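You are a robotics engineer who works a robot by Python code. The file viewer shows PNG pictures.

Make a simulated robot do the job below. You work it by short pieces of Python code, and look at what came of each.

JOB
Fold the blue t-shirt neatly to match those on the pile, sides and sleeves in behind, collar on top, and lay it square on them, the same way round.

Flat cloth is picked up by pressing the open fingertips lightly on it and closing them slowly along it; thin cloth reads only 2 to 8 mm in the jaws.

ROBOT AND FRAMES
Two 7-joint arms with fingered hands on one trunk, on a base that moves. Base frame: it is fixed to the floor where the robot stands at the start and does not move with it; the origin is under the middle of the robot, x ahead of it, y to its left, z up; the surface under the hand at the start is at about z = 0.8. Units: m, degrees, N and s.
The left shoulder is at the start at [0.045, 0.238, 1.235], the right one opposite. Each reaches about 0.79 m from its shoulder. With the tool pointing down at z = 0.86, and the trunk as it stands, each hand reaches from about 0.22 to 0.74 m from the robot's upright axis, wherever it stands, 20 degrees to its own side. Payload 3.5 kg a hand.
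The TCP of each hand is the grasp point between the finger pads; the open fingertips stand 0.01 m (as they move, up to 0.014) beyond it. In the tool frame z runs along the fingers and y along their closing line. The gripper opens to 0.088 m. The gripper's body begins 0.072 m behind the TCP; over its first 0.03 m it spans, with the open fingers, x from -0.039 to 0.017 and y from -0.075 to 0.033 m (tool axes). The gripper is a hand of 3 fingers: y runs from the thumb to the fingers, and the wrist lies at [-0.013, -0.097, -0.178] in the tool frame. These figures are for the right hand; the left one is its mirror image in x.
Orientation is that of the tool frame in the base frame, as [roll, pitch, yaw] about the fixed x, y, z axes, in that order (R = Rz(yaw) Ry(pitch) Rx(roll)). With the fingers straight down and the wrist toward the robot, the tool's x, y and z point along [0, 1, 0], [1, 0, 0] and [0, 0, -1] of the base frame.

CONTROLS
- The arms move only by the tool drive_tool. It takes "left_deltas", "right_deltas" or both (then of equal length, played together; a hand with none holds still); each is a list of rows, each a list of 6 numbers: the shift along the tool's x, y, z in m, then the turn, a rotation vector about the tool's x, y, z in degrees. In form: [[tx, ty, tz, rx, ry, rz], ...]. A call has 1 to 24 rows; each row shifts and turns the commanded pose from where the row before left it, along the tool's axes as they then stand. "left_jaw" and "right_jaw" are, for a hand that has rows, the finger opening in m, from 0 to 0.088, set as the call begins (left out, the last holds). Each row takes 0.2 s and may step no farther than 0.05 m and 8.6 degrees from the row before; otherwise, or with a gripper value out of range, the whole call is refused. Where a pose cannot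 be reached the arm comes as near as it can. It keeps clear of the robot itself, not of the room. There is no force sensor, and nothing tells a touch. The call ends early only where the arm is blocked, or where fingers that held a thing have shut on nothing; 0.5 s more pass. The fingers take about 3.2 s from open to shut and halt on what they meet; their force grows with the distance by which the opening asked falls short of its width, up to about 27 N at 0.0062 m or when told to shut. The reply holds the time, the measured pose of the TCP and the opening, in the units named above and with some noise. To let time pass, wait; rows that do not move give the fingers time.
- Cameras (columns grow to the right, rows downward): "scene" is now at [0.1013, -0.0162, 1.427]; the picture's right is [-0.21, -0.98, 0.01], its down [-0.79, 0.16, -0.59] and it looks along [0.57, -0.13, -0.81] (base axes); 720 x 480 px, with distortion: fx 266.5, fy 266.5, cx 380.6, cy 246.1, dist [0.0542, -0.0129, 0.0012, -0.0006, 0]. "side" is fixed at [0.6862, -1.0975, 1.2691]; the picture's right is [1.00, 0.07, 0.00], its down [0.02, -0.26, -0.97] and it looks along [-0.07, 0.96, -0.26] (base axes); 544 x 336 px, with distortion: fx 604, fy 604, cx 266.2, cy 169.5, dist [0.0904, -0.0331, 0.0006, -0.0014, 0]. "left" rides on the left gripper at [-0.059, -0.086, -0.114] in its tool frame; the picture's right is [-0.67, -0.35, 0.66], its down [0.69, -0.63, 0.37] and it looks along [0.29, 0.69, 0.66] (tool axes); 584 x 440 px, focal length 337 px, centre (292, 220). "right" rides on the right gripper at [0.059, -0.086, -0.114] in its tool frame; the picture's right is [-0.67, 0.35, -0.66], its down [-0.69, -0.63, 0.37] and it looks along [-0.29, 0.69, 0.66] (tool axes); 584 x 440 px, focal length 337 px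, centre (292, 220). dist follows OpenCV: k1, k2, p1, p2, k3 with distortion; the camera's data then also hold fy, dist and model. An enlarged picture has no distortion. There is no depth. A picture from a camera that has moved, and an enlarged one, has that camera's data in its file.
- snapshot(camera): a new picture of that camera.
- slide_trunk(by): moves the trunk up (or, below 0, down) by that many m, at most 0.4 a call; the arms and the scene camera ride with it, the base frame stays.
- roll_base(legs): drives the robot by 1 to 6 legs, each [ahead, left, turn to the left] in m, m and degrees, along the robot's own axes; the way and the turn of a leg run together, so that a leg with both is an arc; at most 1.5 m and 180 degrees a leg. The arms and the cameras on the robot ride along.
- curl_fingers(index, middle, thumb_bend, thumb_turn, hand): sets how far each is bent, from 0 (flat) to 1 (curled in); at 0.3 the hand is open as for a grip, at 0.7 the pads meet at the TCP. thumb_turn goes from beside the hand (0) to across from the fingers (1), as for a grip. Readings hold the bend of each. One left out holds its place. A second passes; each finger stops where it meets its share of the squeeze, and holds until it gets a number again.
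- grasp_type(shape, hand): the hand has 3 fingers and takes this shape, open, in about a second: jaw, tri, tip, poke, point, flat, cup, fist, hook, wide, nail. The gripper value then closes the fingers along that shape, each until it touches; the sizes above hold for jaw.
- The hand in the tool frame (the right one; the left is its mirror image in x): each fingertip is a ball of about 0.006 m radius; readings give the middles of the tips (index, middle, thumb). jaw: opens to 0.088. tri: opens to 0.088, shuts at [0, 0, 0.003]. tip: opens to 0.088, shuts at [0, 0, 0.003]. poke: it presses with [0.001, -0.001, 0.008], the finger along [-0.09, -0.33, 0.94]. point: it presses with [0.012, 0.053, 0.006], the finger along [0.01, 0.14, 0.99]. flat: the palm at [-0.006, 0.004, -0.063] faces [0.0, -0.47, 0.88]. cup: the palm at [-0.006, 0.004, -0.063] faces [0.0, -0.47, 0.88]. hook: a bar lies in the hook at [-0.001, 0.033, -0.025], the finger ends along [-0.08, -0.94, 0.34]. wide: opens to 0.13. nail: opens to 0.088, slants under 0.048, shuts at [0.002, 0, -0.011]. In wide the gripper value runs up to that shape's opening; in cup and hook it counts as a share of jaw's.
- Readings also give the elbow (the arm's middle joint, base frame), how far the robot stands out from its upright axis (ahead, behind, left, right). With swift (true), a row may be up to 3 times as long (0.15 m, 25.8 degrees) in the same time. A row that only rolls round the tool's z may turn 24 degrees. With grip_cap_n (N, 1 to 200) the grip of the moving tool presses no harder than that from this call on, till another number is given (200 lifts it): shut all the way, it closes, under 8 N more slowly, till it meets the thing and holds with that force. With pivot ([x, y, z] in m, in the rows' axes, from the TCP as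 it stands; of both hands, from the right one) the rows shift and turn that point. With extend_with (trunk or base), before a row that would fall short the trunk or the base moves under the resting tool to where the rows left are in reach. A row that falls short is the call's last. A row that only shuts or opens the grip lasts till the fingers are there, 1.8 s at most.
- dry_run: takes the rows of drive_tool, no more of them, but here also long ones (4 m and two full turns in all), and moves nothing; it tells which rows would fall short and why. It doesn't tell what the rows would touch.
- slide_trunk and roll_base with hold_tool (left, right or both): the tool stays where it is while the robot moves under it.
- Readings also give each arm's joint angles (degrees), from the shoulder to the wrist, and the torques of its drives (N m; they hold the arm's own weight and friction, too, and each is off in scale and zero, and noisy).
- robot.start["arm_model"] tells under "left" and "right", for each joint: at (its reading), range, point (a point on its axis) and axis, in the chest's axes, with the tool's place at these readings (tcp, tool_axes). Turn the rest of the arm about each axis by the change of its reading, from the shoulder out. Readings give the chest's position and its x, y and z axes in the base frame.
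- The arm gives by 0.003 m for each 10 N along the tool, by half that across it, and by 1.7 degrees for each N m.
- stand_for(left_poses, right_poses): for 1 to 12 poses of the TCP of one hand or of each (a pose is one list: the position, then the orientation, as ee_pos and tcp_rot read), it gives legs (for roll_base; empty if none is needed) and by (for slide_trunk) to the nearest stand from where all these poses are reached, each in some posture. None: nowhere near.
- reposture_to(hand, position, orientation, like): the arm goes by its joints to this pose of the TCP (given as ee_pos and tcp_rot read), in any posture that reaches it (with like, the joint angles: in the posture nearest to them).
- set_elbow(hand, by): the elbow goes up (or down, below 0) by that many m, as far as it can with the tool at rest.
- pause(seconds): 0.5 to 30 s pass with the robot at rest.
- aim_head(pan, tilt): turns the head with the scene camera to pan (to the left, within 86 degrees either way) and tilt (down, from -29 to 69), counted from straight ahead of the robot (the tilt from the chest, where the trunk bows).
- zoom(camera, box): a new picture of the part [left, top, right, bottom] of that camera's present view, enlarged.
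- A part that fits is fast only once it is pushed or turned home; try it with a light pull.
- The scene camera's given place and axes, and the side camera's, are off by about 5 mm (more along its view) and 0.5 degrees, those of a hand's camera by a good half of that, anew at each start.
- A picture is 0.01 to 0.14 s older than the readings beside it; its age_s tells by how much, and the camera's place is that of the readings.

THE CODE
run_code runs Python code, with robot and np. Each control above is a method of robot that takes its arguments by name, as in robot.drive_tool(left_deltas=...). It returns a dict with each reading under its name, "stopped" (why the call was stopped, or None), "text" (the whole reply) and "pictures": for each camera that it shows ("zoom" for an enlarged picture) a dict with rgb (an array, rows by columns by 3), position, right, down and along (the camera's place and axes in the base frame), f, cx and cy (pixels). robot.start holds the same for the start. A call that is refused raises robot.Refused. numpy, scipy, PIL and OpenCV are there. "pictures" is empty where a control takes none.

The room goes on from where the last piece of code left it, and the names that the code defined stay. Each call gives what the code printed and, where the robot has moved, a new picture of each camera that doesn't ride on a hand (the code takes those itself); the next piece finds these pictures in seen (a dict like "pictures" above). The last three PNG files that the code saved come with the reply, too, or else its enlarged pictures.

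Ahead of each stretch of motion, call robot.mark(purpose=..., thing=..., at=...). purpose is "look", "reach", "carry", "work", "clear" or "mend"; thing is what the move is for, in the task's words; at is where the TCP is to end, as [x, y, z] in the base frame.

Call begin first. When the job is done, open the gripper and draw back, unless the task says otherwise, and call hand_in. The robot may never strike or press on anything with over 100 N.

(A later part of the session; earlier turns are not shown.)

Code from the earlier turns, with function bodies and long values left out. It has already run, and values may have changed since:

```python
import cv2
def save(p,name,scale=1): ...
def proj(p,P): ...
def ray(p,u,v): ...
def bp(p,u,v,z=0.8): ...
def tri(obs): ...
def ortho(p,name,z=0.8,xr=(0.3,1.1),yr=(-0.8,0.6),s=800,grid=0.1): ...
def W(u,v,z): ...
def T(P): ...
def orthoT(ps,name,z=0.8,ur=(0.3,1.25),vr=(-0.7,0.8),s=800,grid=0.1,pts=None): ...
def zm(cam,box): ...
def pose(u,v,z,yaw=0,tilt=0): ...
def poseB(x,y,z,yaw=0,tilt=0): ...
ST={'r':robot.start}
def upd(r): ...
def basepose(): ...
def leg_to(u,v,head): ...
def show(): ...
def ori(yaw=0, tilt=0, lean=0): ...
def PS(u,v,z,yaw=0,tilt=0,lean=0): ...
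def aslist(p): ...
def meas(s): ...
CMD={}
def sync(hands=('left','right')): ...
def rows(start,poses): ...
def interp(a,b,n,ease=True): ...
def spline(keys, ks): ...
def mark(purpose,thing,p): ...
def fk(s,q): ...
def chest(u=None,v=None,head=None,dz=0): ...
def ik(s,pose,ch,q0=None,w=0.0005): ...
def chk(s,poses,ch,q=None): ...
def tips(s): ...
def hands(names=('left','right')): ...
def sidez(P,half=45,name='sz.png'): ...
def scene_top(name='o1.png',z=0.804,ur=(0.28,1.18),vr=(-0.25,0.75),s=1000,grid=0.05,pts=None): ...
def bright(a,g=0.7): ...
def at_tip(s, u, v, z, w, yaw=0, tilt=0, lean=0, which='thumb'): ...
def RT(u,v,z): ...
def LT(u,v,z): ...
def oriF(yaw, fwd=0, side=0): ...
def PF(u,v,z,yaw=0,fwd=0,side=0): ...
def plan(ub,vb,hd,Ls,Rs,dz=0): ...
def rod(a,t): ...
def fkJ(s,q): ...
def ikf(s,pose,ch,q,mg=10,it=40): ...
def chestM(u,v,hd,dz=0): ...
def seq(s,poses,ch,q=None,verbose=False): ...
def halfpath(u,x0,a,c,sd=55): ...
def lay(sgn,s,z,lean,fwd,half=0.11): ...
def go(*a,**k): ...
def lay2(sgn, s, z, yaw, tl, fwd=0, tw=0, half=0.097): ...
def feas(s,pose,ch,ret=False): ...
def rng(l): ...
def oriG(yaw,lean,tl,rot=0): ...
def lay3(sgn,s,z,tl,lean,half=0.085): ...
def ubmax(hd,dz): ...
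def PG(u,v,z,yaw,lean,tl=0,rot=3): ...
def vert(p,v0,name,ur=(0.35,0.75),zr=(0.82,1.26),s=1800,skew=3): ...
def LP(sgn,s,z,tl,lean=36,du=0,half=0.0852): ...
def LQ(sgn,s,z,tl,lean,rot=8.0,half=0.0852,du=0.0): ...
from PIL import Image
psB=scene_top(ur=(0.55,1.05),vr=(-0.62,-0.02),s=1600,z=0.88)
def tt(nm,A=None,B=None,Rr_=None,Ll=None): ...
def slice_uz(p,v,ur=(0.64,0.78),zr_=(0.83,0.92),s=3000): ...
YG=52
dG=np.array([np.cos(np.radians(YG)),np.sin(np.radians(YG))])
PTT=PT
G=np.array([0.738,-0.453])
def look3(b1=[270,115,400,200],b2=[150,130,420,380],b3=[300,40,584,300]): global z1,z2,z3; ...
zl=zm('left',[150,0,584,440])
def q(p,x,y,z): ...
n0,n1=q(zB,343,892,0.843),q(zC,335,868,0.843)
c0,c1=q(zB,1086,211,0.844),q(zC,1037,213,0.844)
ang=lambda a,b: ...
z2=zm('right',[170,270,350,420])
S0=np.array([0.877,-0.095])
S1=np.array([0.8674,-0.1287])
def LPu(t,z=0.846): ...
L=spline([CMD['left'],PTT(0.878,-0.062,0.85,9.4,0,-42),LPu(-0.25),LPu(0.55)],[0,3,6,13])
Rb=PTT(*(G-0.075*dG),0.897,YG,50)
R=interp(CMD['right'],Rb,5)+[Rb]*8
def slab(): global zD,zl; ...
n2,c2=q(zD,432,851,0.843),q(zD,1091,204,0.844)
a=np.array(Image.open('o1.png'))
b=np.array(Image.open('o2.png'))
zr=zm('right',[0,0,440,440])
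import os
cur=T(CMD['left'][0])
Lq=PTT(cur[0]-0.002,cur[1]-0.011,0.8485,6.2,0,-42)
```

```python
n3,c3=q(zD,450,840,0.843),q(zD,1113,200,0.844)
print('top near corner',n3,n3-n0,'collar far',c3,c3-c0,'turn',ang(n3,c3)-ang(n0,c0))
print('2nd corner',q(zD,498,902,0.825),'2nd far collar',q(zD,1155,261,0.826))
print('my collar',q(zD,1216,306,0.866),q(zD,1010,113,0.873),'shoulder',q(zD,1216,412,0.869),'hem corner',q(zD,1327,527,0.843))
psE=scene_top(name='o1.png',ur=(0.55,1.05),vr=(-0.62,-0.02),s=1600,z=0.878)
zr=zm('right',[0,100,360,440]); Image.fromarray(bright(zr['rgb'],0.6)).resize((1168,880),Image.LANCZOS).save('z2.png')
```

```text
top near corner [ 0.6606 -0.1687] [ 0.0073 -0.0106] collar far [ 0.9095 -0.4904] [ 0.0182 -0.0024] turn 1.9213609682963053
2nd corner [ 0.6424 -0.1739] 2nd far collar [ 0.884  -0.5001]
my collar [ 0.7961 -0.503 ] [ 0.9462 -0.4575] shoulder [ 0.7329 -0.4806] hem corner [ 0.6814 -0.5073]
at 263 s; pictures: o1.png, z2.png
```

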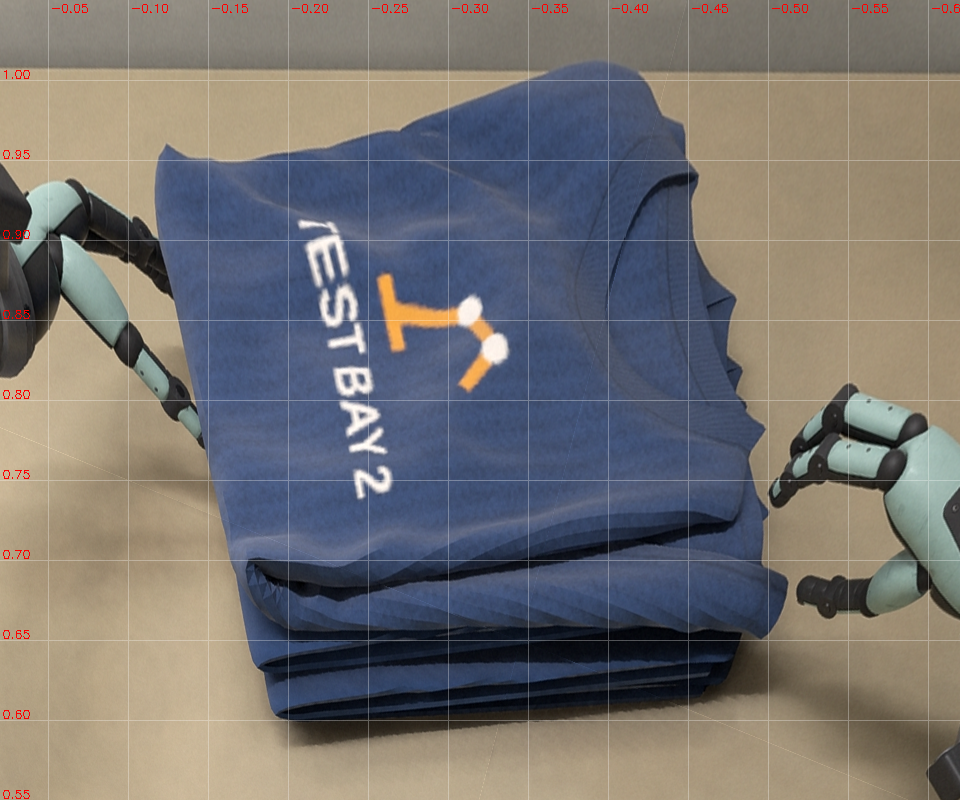

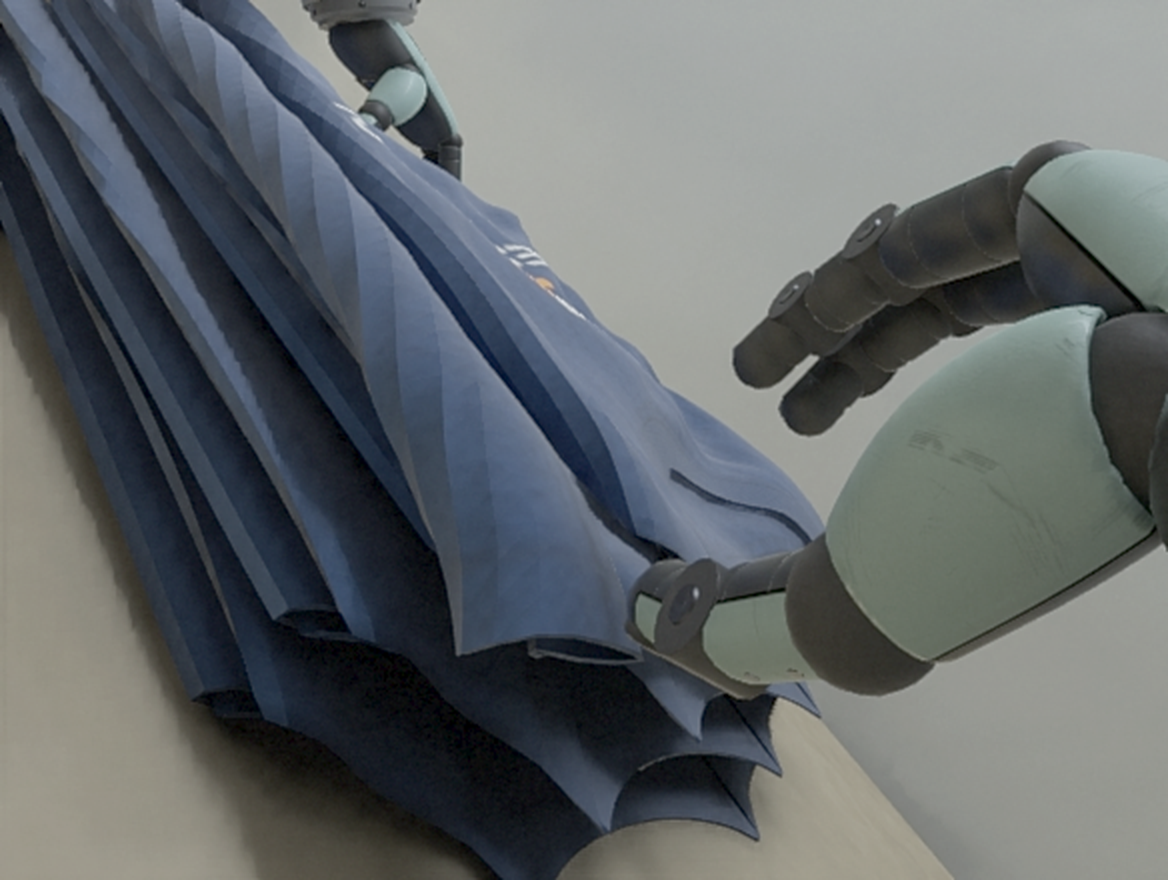

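```python
YH=24; TH=22
Rover=PTT(0.722,-0.438,0.925,YH,TH)
Rk=PTT(0.685,-0.505,0.935,42,40)
R=spline([CMD['right'],Rk,Rover],[0,4,10])
cur=T(CMD['left'][0])
Lk=PTT(cur[0]-0.015,cur[1]+0.06,0.875,6,0,-42); Lrest=PTT(0.70,-0.06,0.97,-15,20,-15)
L=spline([CMD['left'],Lk,Lrest],[0,3,10])
go(L,R,dry=True)
mark('reach','blue t-shirt',Rover)
go(L,R,rj=0.05,lj=0.06); show()
look3(b1=[260,110,400,203],b2=[60,100,480,440],b3=[330,60,584,300])
print([np.round(T(t),4) for t in tips('right')])
```

```text
left_deltas 10 max step [0.038 8.576]
right_deltas 10 max step [0.02  4.623]
every row is in reach
left fingertips at the last pose, as now bent (base frame): [[0.667, -0.339, 0.985], [0.677, -0.329, 0.98], [0.595, -0.28, 0.951]]
right fingertips at the last pose, as now bent (base frame): [[0.543, -0.661, 0.932], [0.544, -0.675, 0.932], [0.495, -0.669, 0.913]]
left err mm [ 0.4  1.2 -1.1] deg 0.3 w 0.0598
right err mm [1.  1.4 0. ] deg 0.42 w 0.0477
t 265.7 base uv [ 0.12  -0.307] -33.4 chest [ 0.142 -0.312  1.127] [ 0.14  -0.091  0.986] trunk [-0.205, 0.25]
left uvz [ 0.7004 -0.0588  0.9689] rot [159.2, 14.3, 48.6] w 0.0598 elbow [0.33  0.194 1.071]
   q [7.1, 80.3, 4.6, 116.0, 79.4, -44.4, 44.4] tau [5.23, 9.81, 5.2, 1.14, -0.01, 0.38, -0.05] tips [[-0.0051, 0.0344, 0.0028], [0.0094, 0.0355, 0.0033], [0.0002, -0.0355, 0.0033]]
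right uvz [ 0.723  -0.4366  0.925 ] rot [158.1, 0.4, 92.9] w 0.0477 elbow [ 0.377 -0.707  1.004]
   q [65.0, 34.3, -48.0, 93.7, 51.4, -58.8, 48.1] tau [16.25, 4.9, 8.3, 0.66, -0.07, 0.31, 0.13] tips [[0.0046, 0.0311, 0.0038], [-0.0093, 0.0307, 0.0025], [0.0005, -0.0315, 0.0022]]
[array([ 0.7488, -0.4201,  0.933 ]), array([ 0.7536, -0.4331,  0.9342]), array([ 0.6969, -0.4477,  0.9112])]
at 266 s; pictures: scene, side, z1.png, z2.png
```

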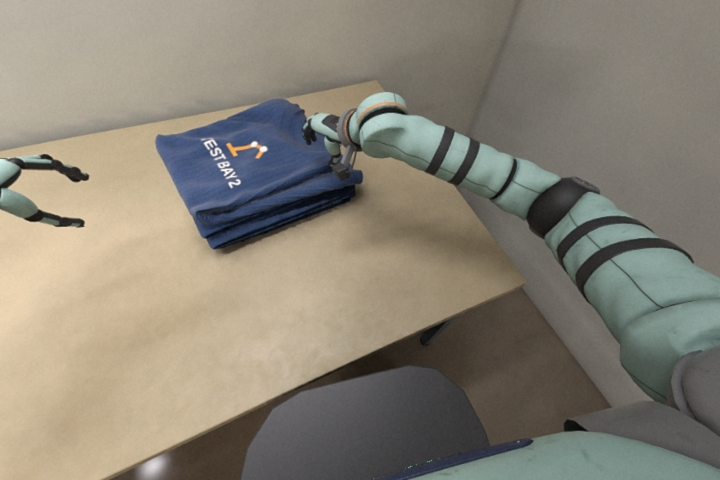

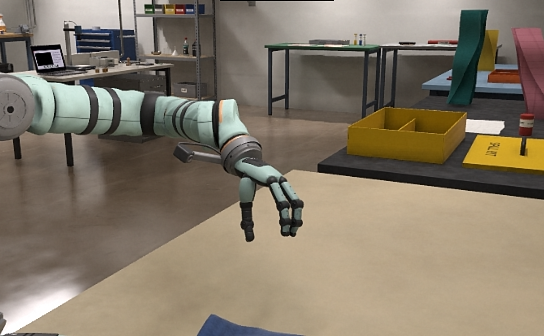

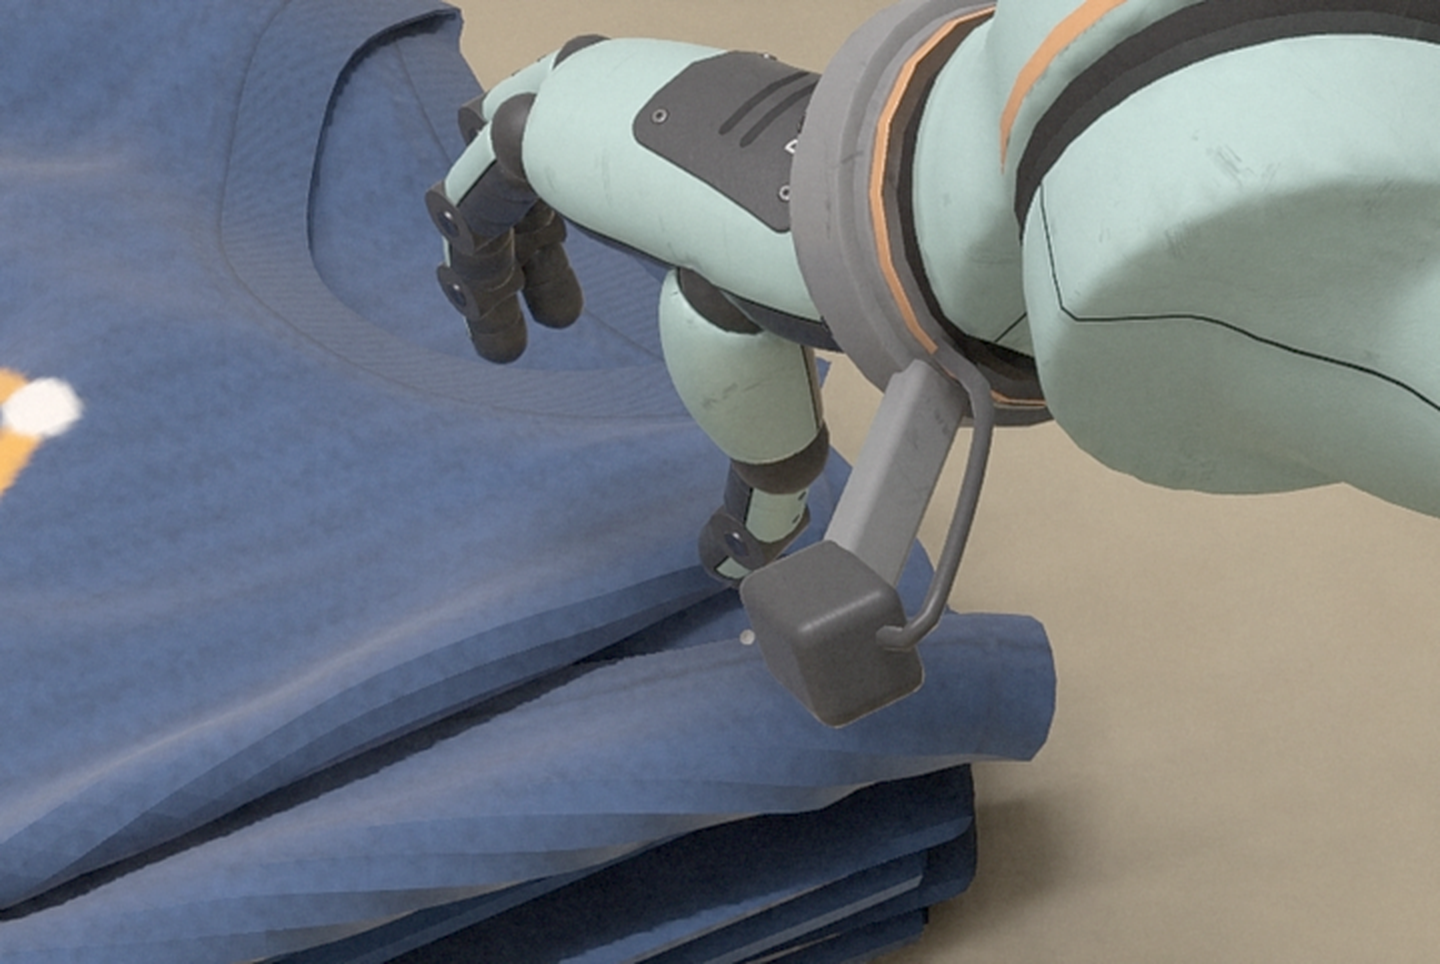

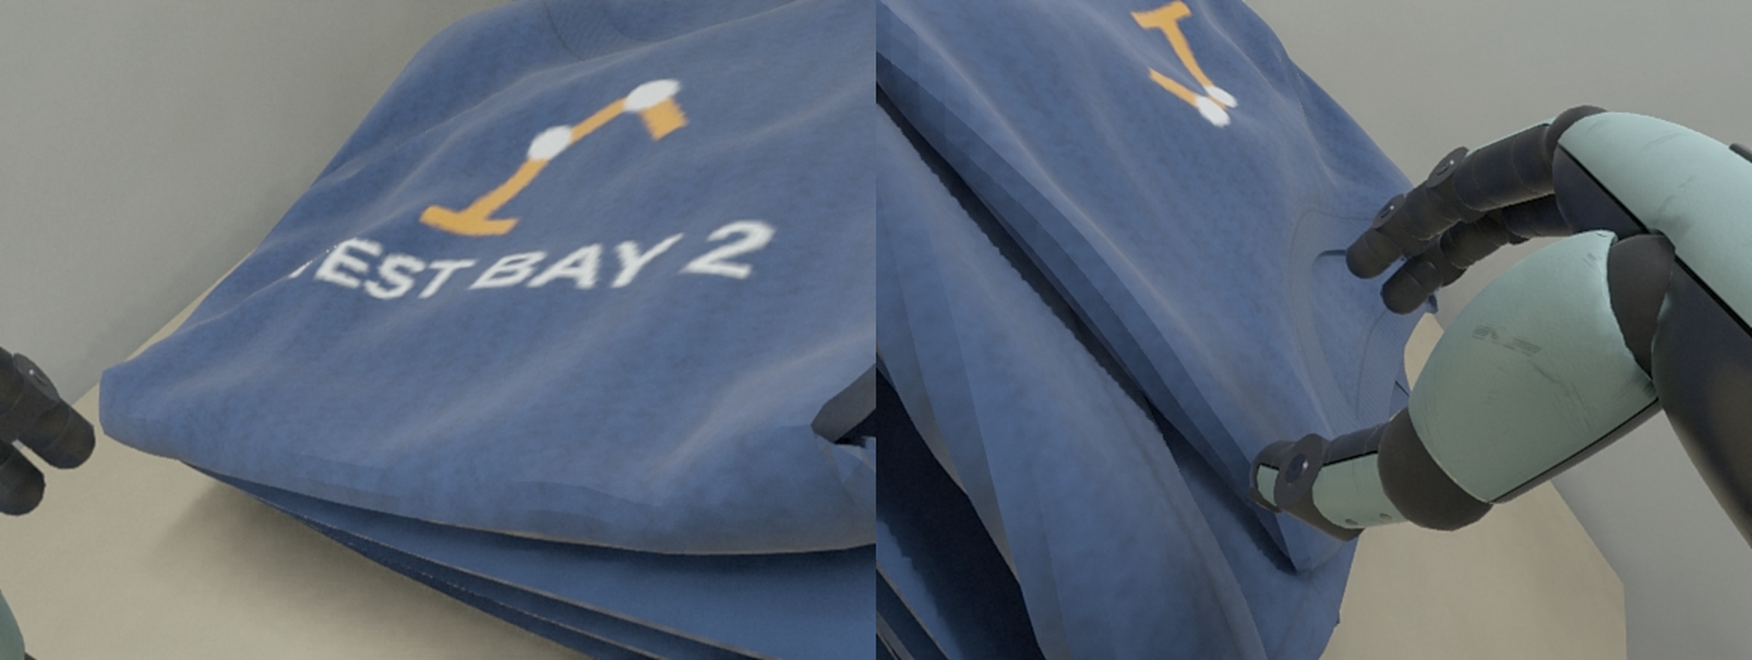

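```python
zs=[zD,zr,z2]
rowsI=[]
def sl(p,v): return slice_uz(p,v,ur=(0.66,0.80),zr_=(0.83,0.92))
for v in (-0.41,-0.44):
    ims=[bright(sl(p,v),0.6) for p in zs]
    mix=np.stack([ims[0][...,2],ims[1][...,2],ims[2][...,2]],-1)
    row=[]
    for im in ims+[mix]:
        im=np.ascontiguousarray(im)
        for u in np.arange(0.68,0.80,0.02):
            c=int((u-0.66)*3000); cv2.line(im,(c,0),(c,270),(255,255,255),1); cv2.putText(im,f'{u:.2f}',(c+2,12),0,0.4,(255,255,0),1)
        for z in np.arange(0.84,0.92,0.02):
            c=int((0.92-z)*3000); cv2.line(im,(0,c),(420,c),(255,255,255),1); cv2.putText(im,f'{z:.2f}',(2,c-2),0,0.4,(255,255,0),1)
        row.append(im)
    rowsI.append(np.hstack(row))
Image.fromarray(np.vstack(rowsI)).save('sl.png')
X,e=tri([(zD,1216/2,412/2),(z2,(1297-876)/1.5,571/1.5)]); print('shoulder',np.round(T(X),4),e)
```

```text
shoulder [ 0.7105 -0.4733  0.8919] [array([-1.7, -1. ]), array([-0.8,  5. ])]
at 266 s; pictures: sl.png
```

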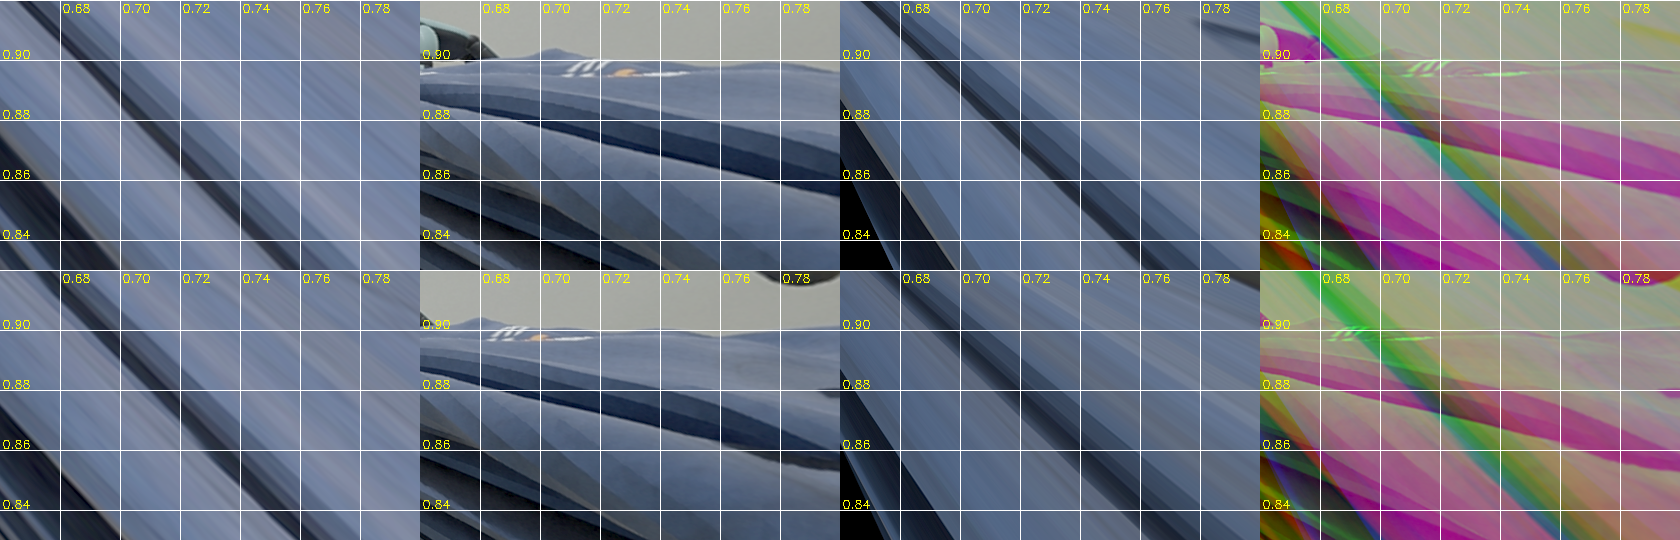

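```python
Rd=PTT(0.7315,-0.431,0.885,YH,TH); Rc=PTT(0.7335,-0.430,0.8805,YH,TH)
mark('reach','blue t-shirt',Rc)
go(None,spline([CMD['right'],PTT(0.728,-0.433,0.90,YH,TH),Rd],[0,2,4]))
look3(b1=[260,110,400,203],b2=[100,120,440,420],b3=[400,0,584,200])
print([np.round(T(t),4) for t in tips('right')])
```

```text
right err mm [1.3 0.5 0. ] deg 0.33 w 0.0477
[array([ 0.7586, -0.414 ,  0.893 ]), array([ 0.7635, -0.427 ,  0.8942]), array([ 0.7067, -0.4416,  0.8712])]
at 267 s; pictures: scene, side, z1.png, z2.png
```

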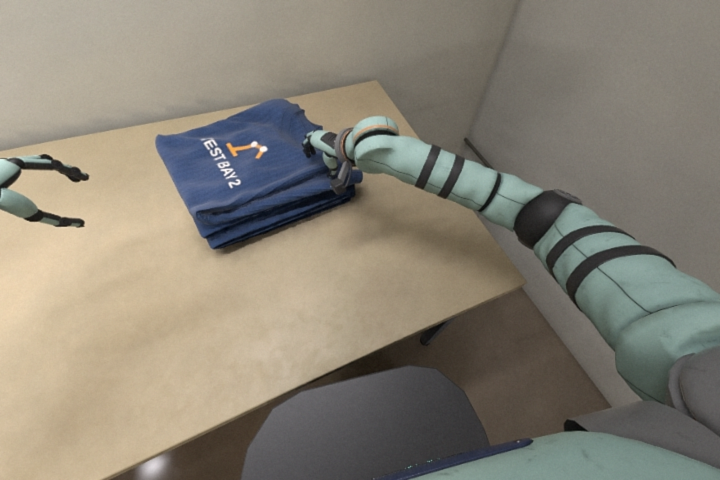

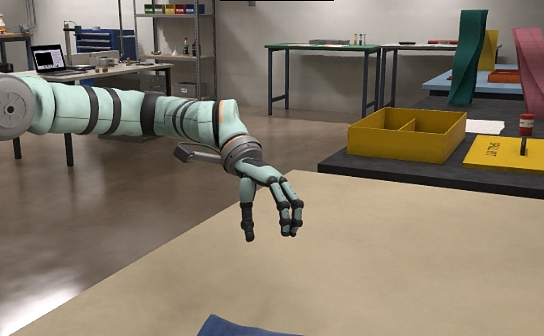

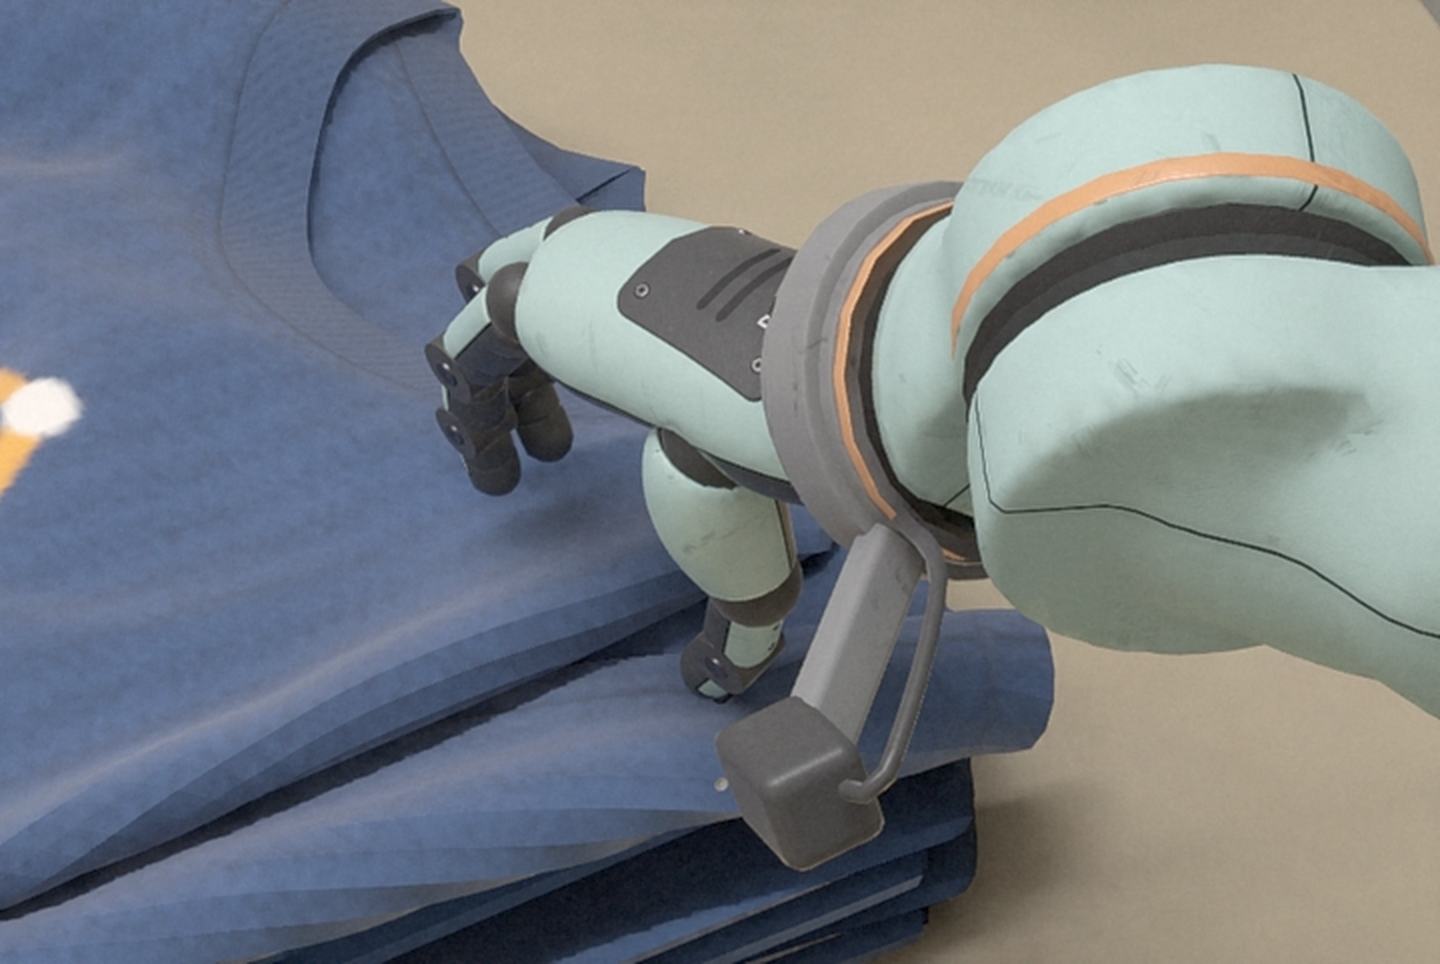

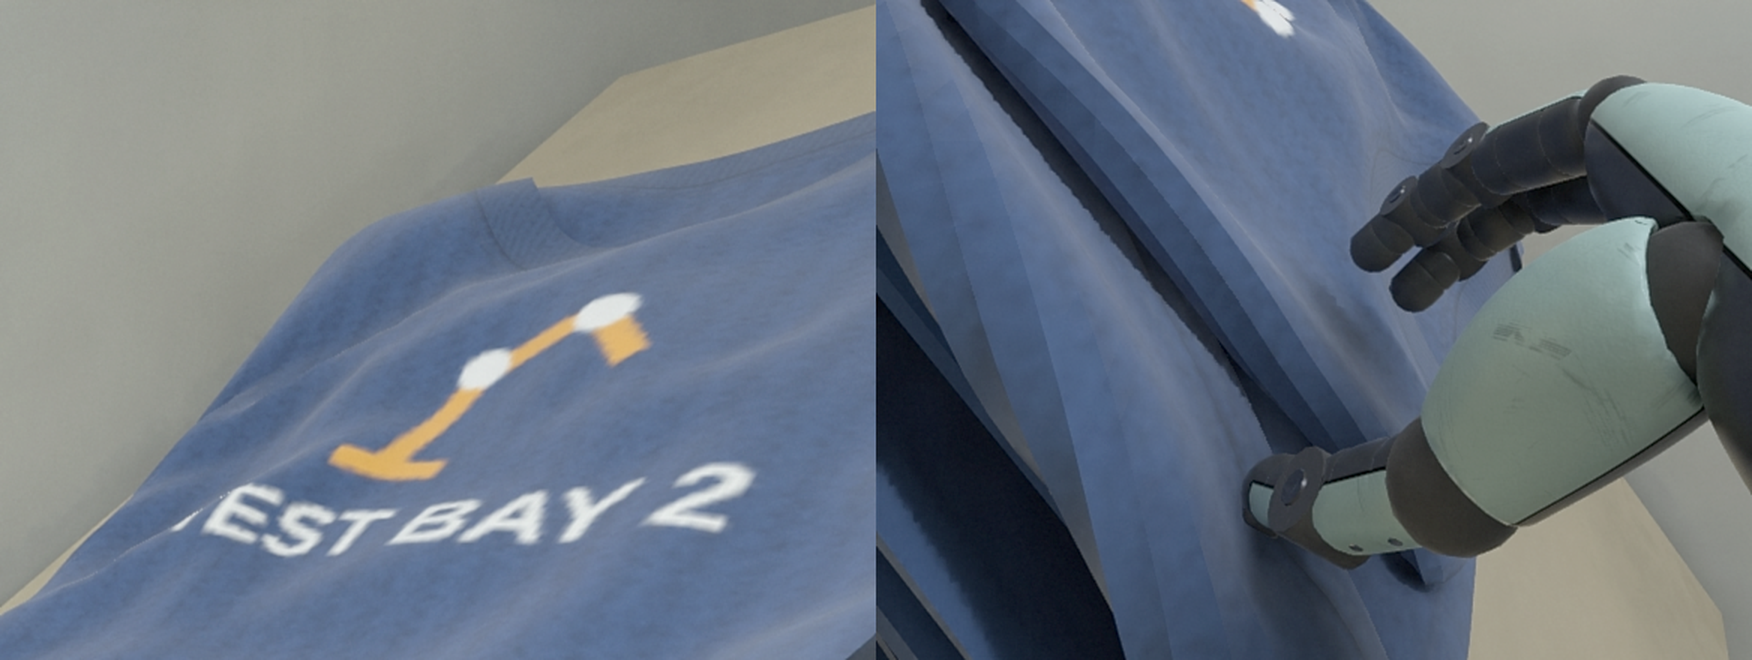

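```python
Rc=PTT(0.7375,-0.4285,0.8785,YH,TH)
mark('work','blue t-shirt',Rc)
go(None,interp(CMD['right'],Rc,8,False)+[Rc]*2,rj=0.0)
print(ST['r']['right_grip_width'])
Ru=PTT(0.733,-0.4285,0.899,YH,TH)
go(None,interp(Rc,Ru,3))
look3(b1=[230,95,400,208],b2=[100,120,440,420],b3=[400,0,584,200])
```

```text
right err mm [ 0.1  0.4 -0.9] deg 0.37 w 0.0
0.0
right err mm [ 1.1  0.2 -1.5] deg 0.37 w 0.0
at 271 s; pictures: scene, side, z1.png, z2.png
```

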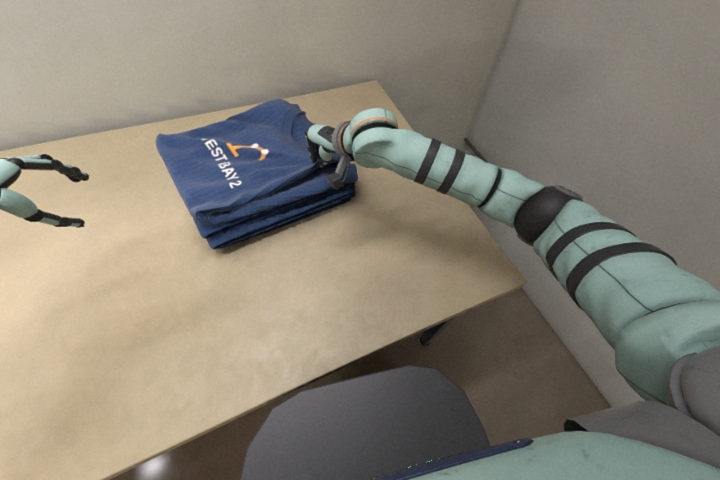

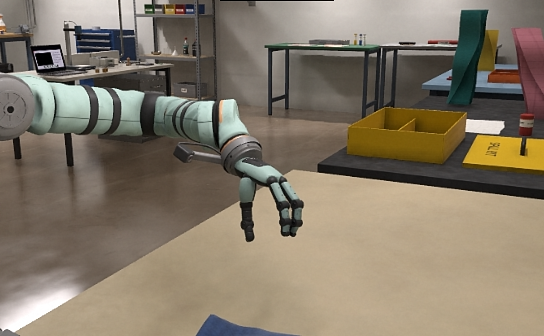

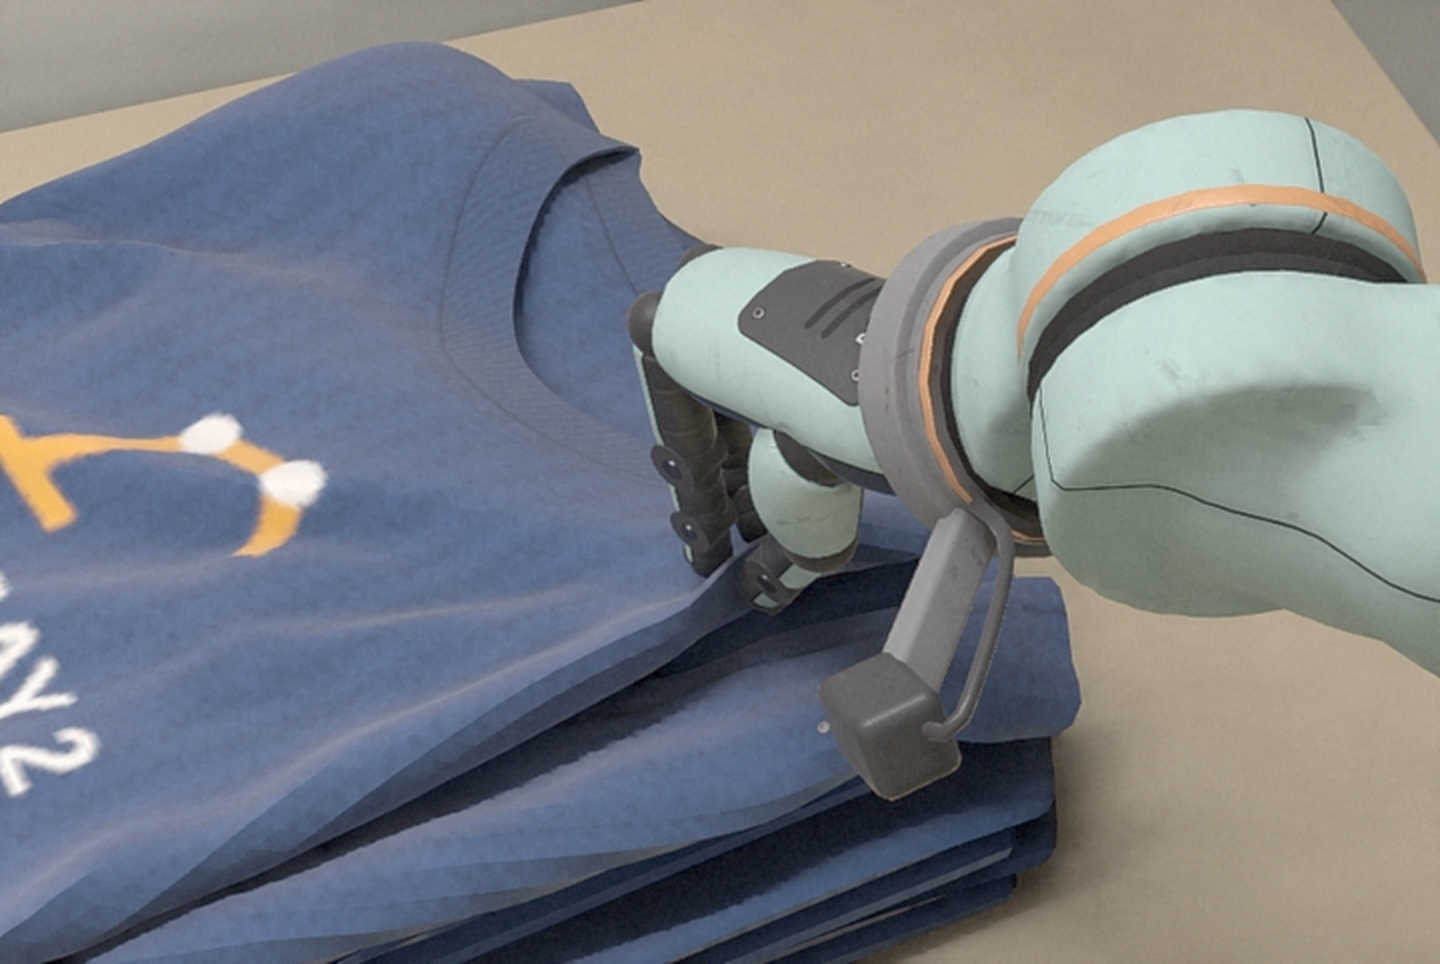

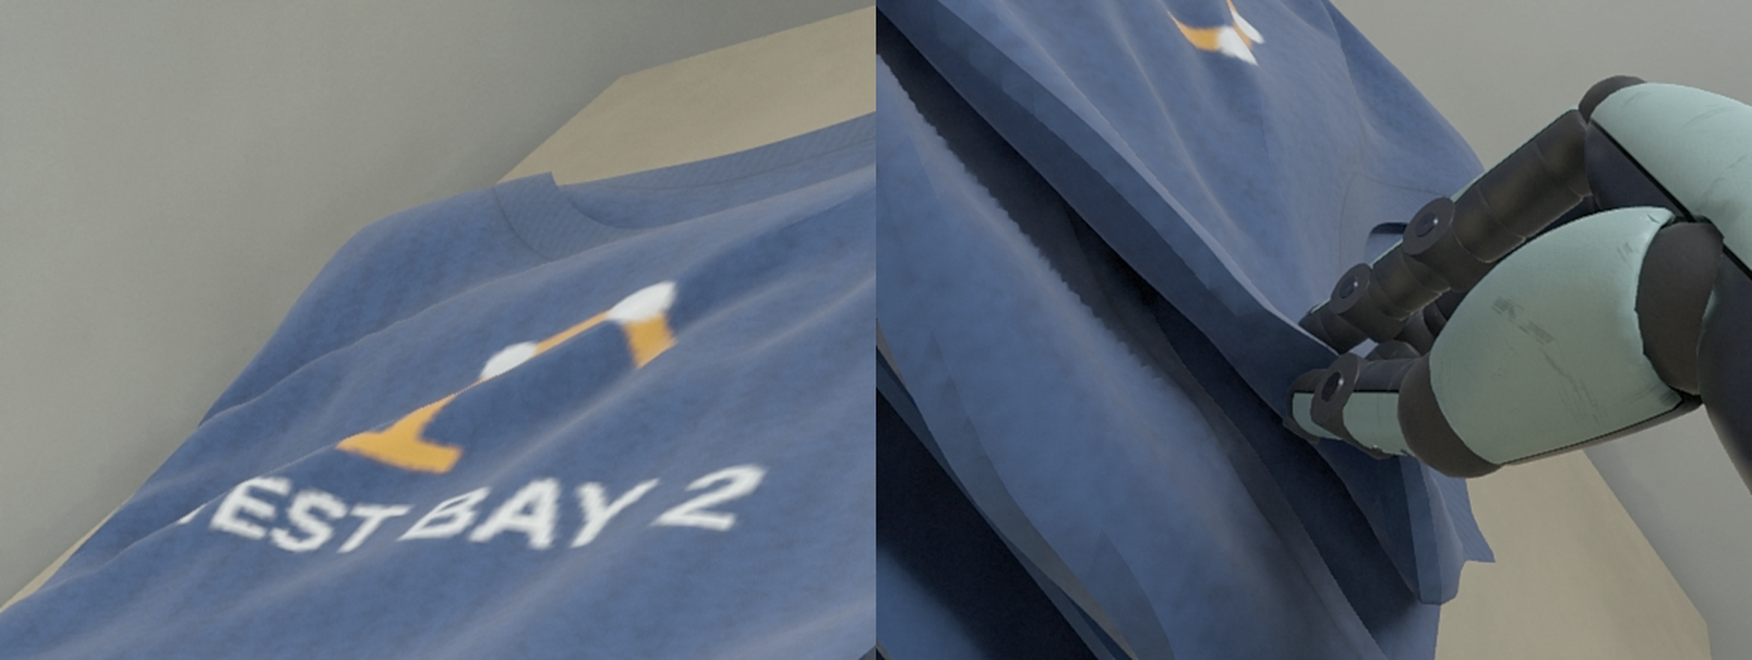

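```python
Rp=PTT(0.700,-0.4275,0.903,YH-4,TH)
mark('work','blue t-shirt',Rp)
go(None,interp(CMD['right'],Rp,7))
psF=scene_top(name='o1.png',ur=(0.55,1.05),vr=(-0.62,-0.02),s=1600,z=0.878)
zD=zm('scene',[125,90,375,260]); Image.fromarray(bright(zD['rgb'])).resize((1440,964),Image.LANCZOS).save('z1.png')
hl,hr=hands()
```

```text
right err mm [ 0.6  0.3 -0.8] deg 0.14 w 0.0
at 273 s; pictures: scene, side, o1.png, z1.png, hands.png
```

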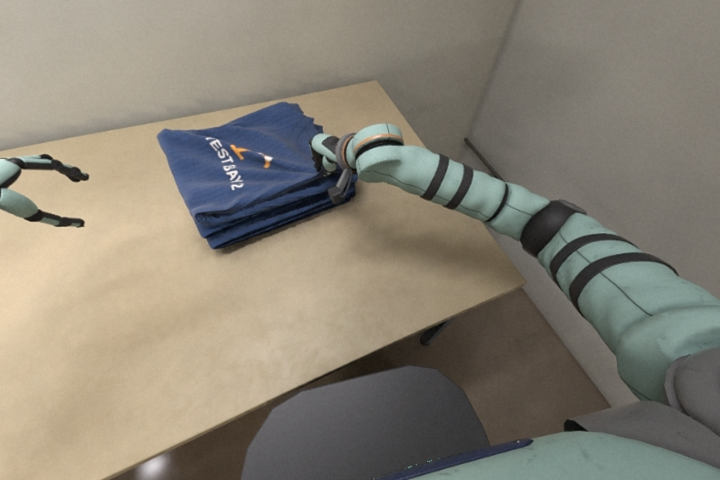

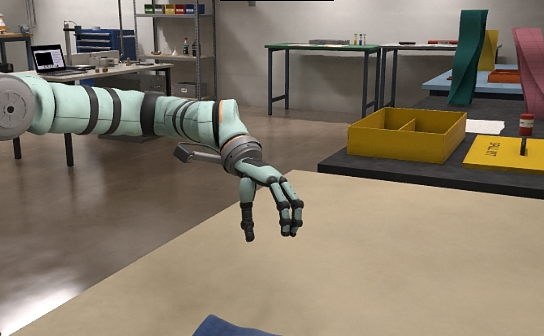

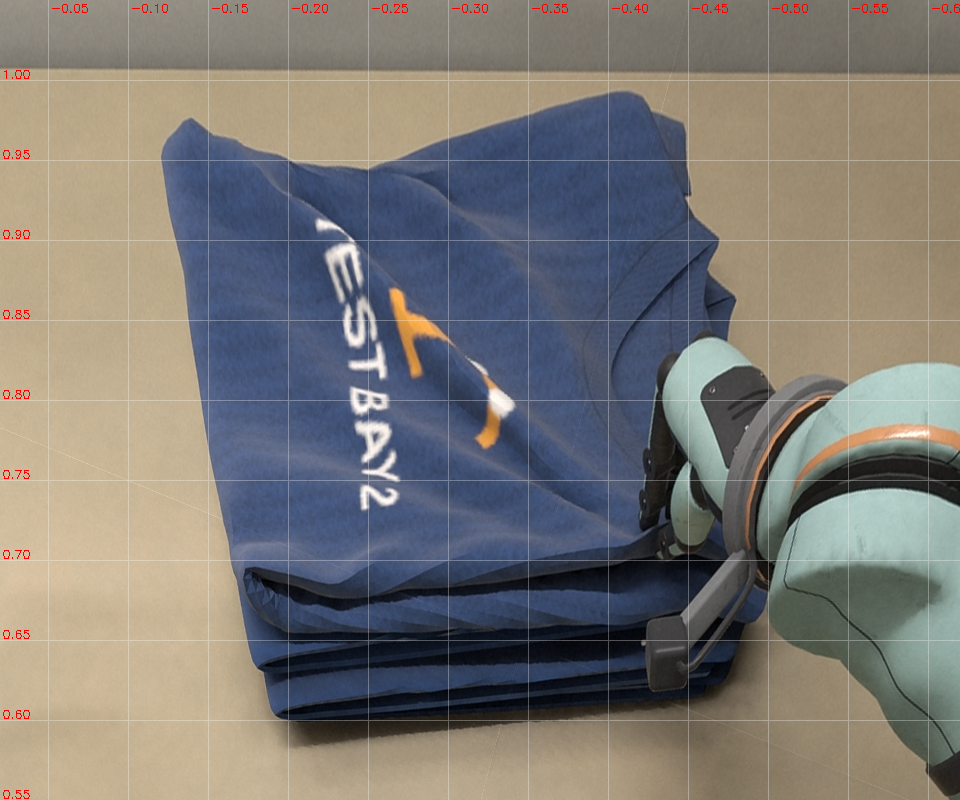

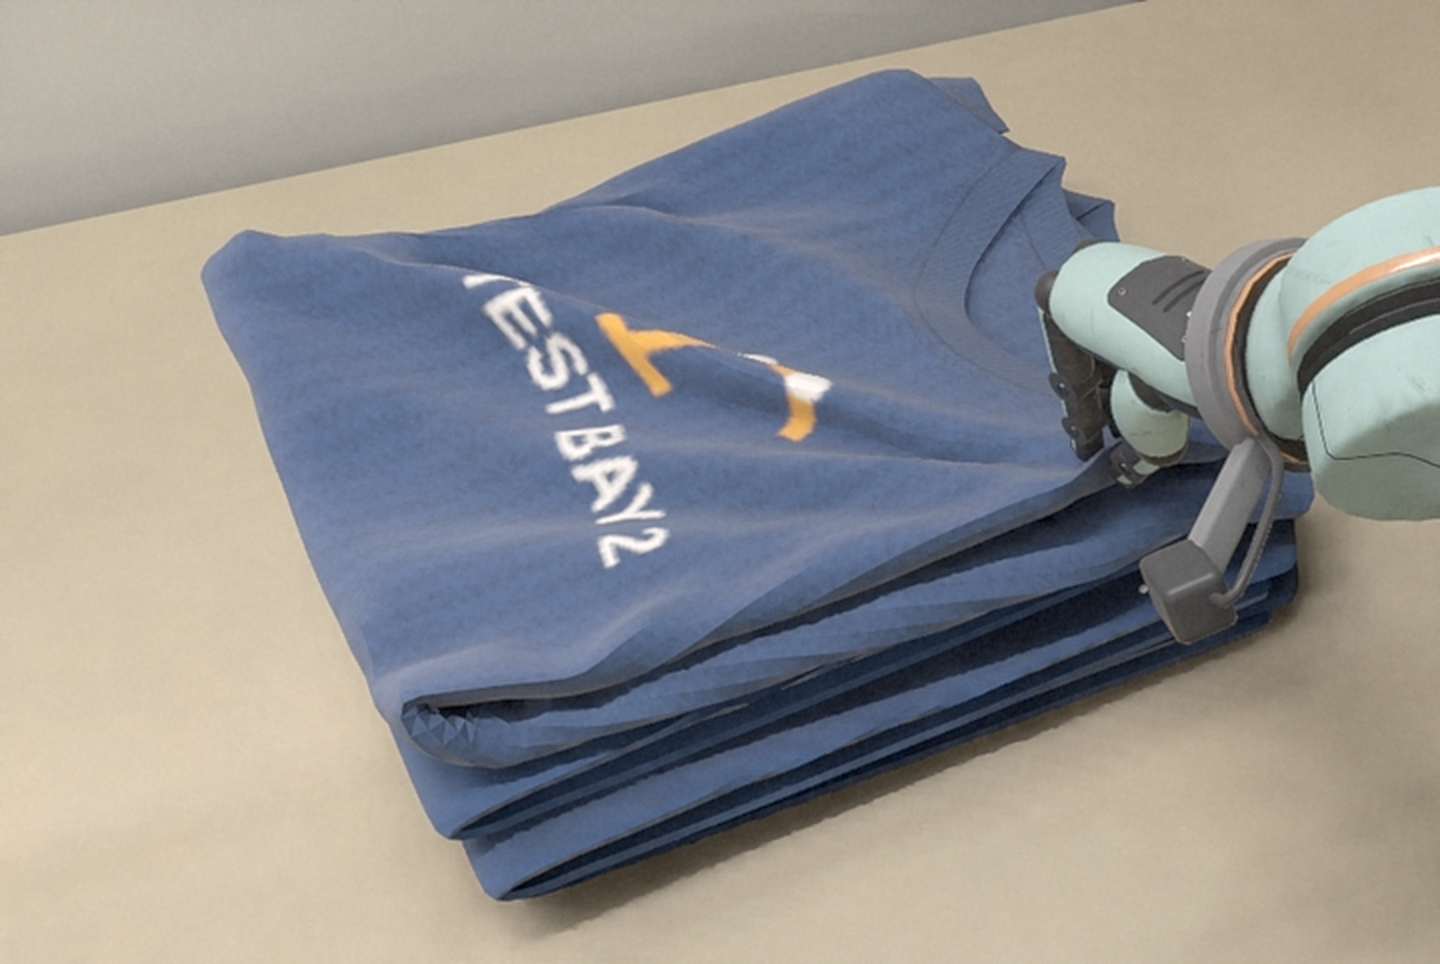

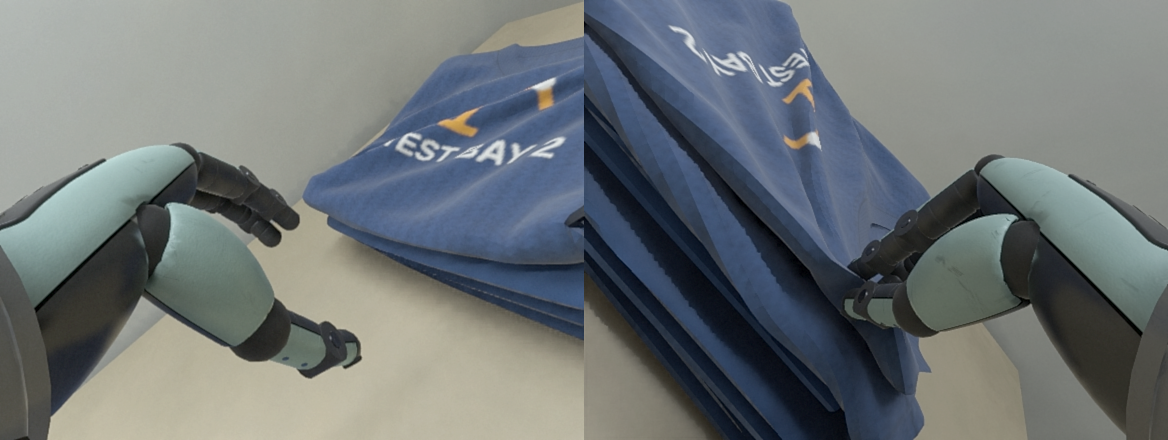

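```python
print('far collar',q(zD,1065,157,0.868),'slab',q(zD,1113,200,0.844))
Rl=PTT(0.697,-0.419,0.888,YH-5,TH)
mark('work','blue t-shirt',Rl)
go(None,interp(CMD['right'],Rl,4))
Ro=PTT(0.57,-0.60,0.99,30,18)
mark('clear','blue t-shirt',Ro)
Rl2=PTT(0.695,-0.420,0.891,YH-5,TH); Rl3=PTT(0.675,-0.43,0.94,YH-3,TH)
go(None,interp(Rl,Rl2,8,False)+spline([Rl2,Rl3,Ro],[0,4,11]),rj=0.05)
psF=scene_top(name='o1.png',ur=(0.55,1.05),vr=(-0.62,-0.02),s=1600,z=0.878)
zD=zm('scene',[135,90,375,260]); Image.fromarray(bright(zD['rgb'])).resize((1440,964),Image.LANCZOS).save('z1.png')
zr=zm('right',[0,0,380,300]); zl=zm('left',[290,0,584,370])
Image.fromarray(np.hstack([bright(zl['rgb']),bright(zr['rgb'])])).resize((1752,660),Image.LANCZOS).save('z2.png')
```

```text
far collar [ 0.915  -0.4724] slab [ 0.9109 -0.4902]
right err mm [ 0.9  0.4 -1.1] deg 0.22 w 0.0
right err mm [ 1.1  0.5 -0.4] deg 0.22 w 0.0502
at 279 s; pictures: scene, side, o1.png, z1.png, z2.png
```

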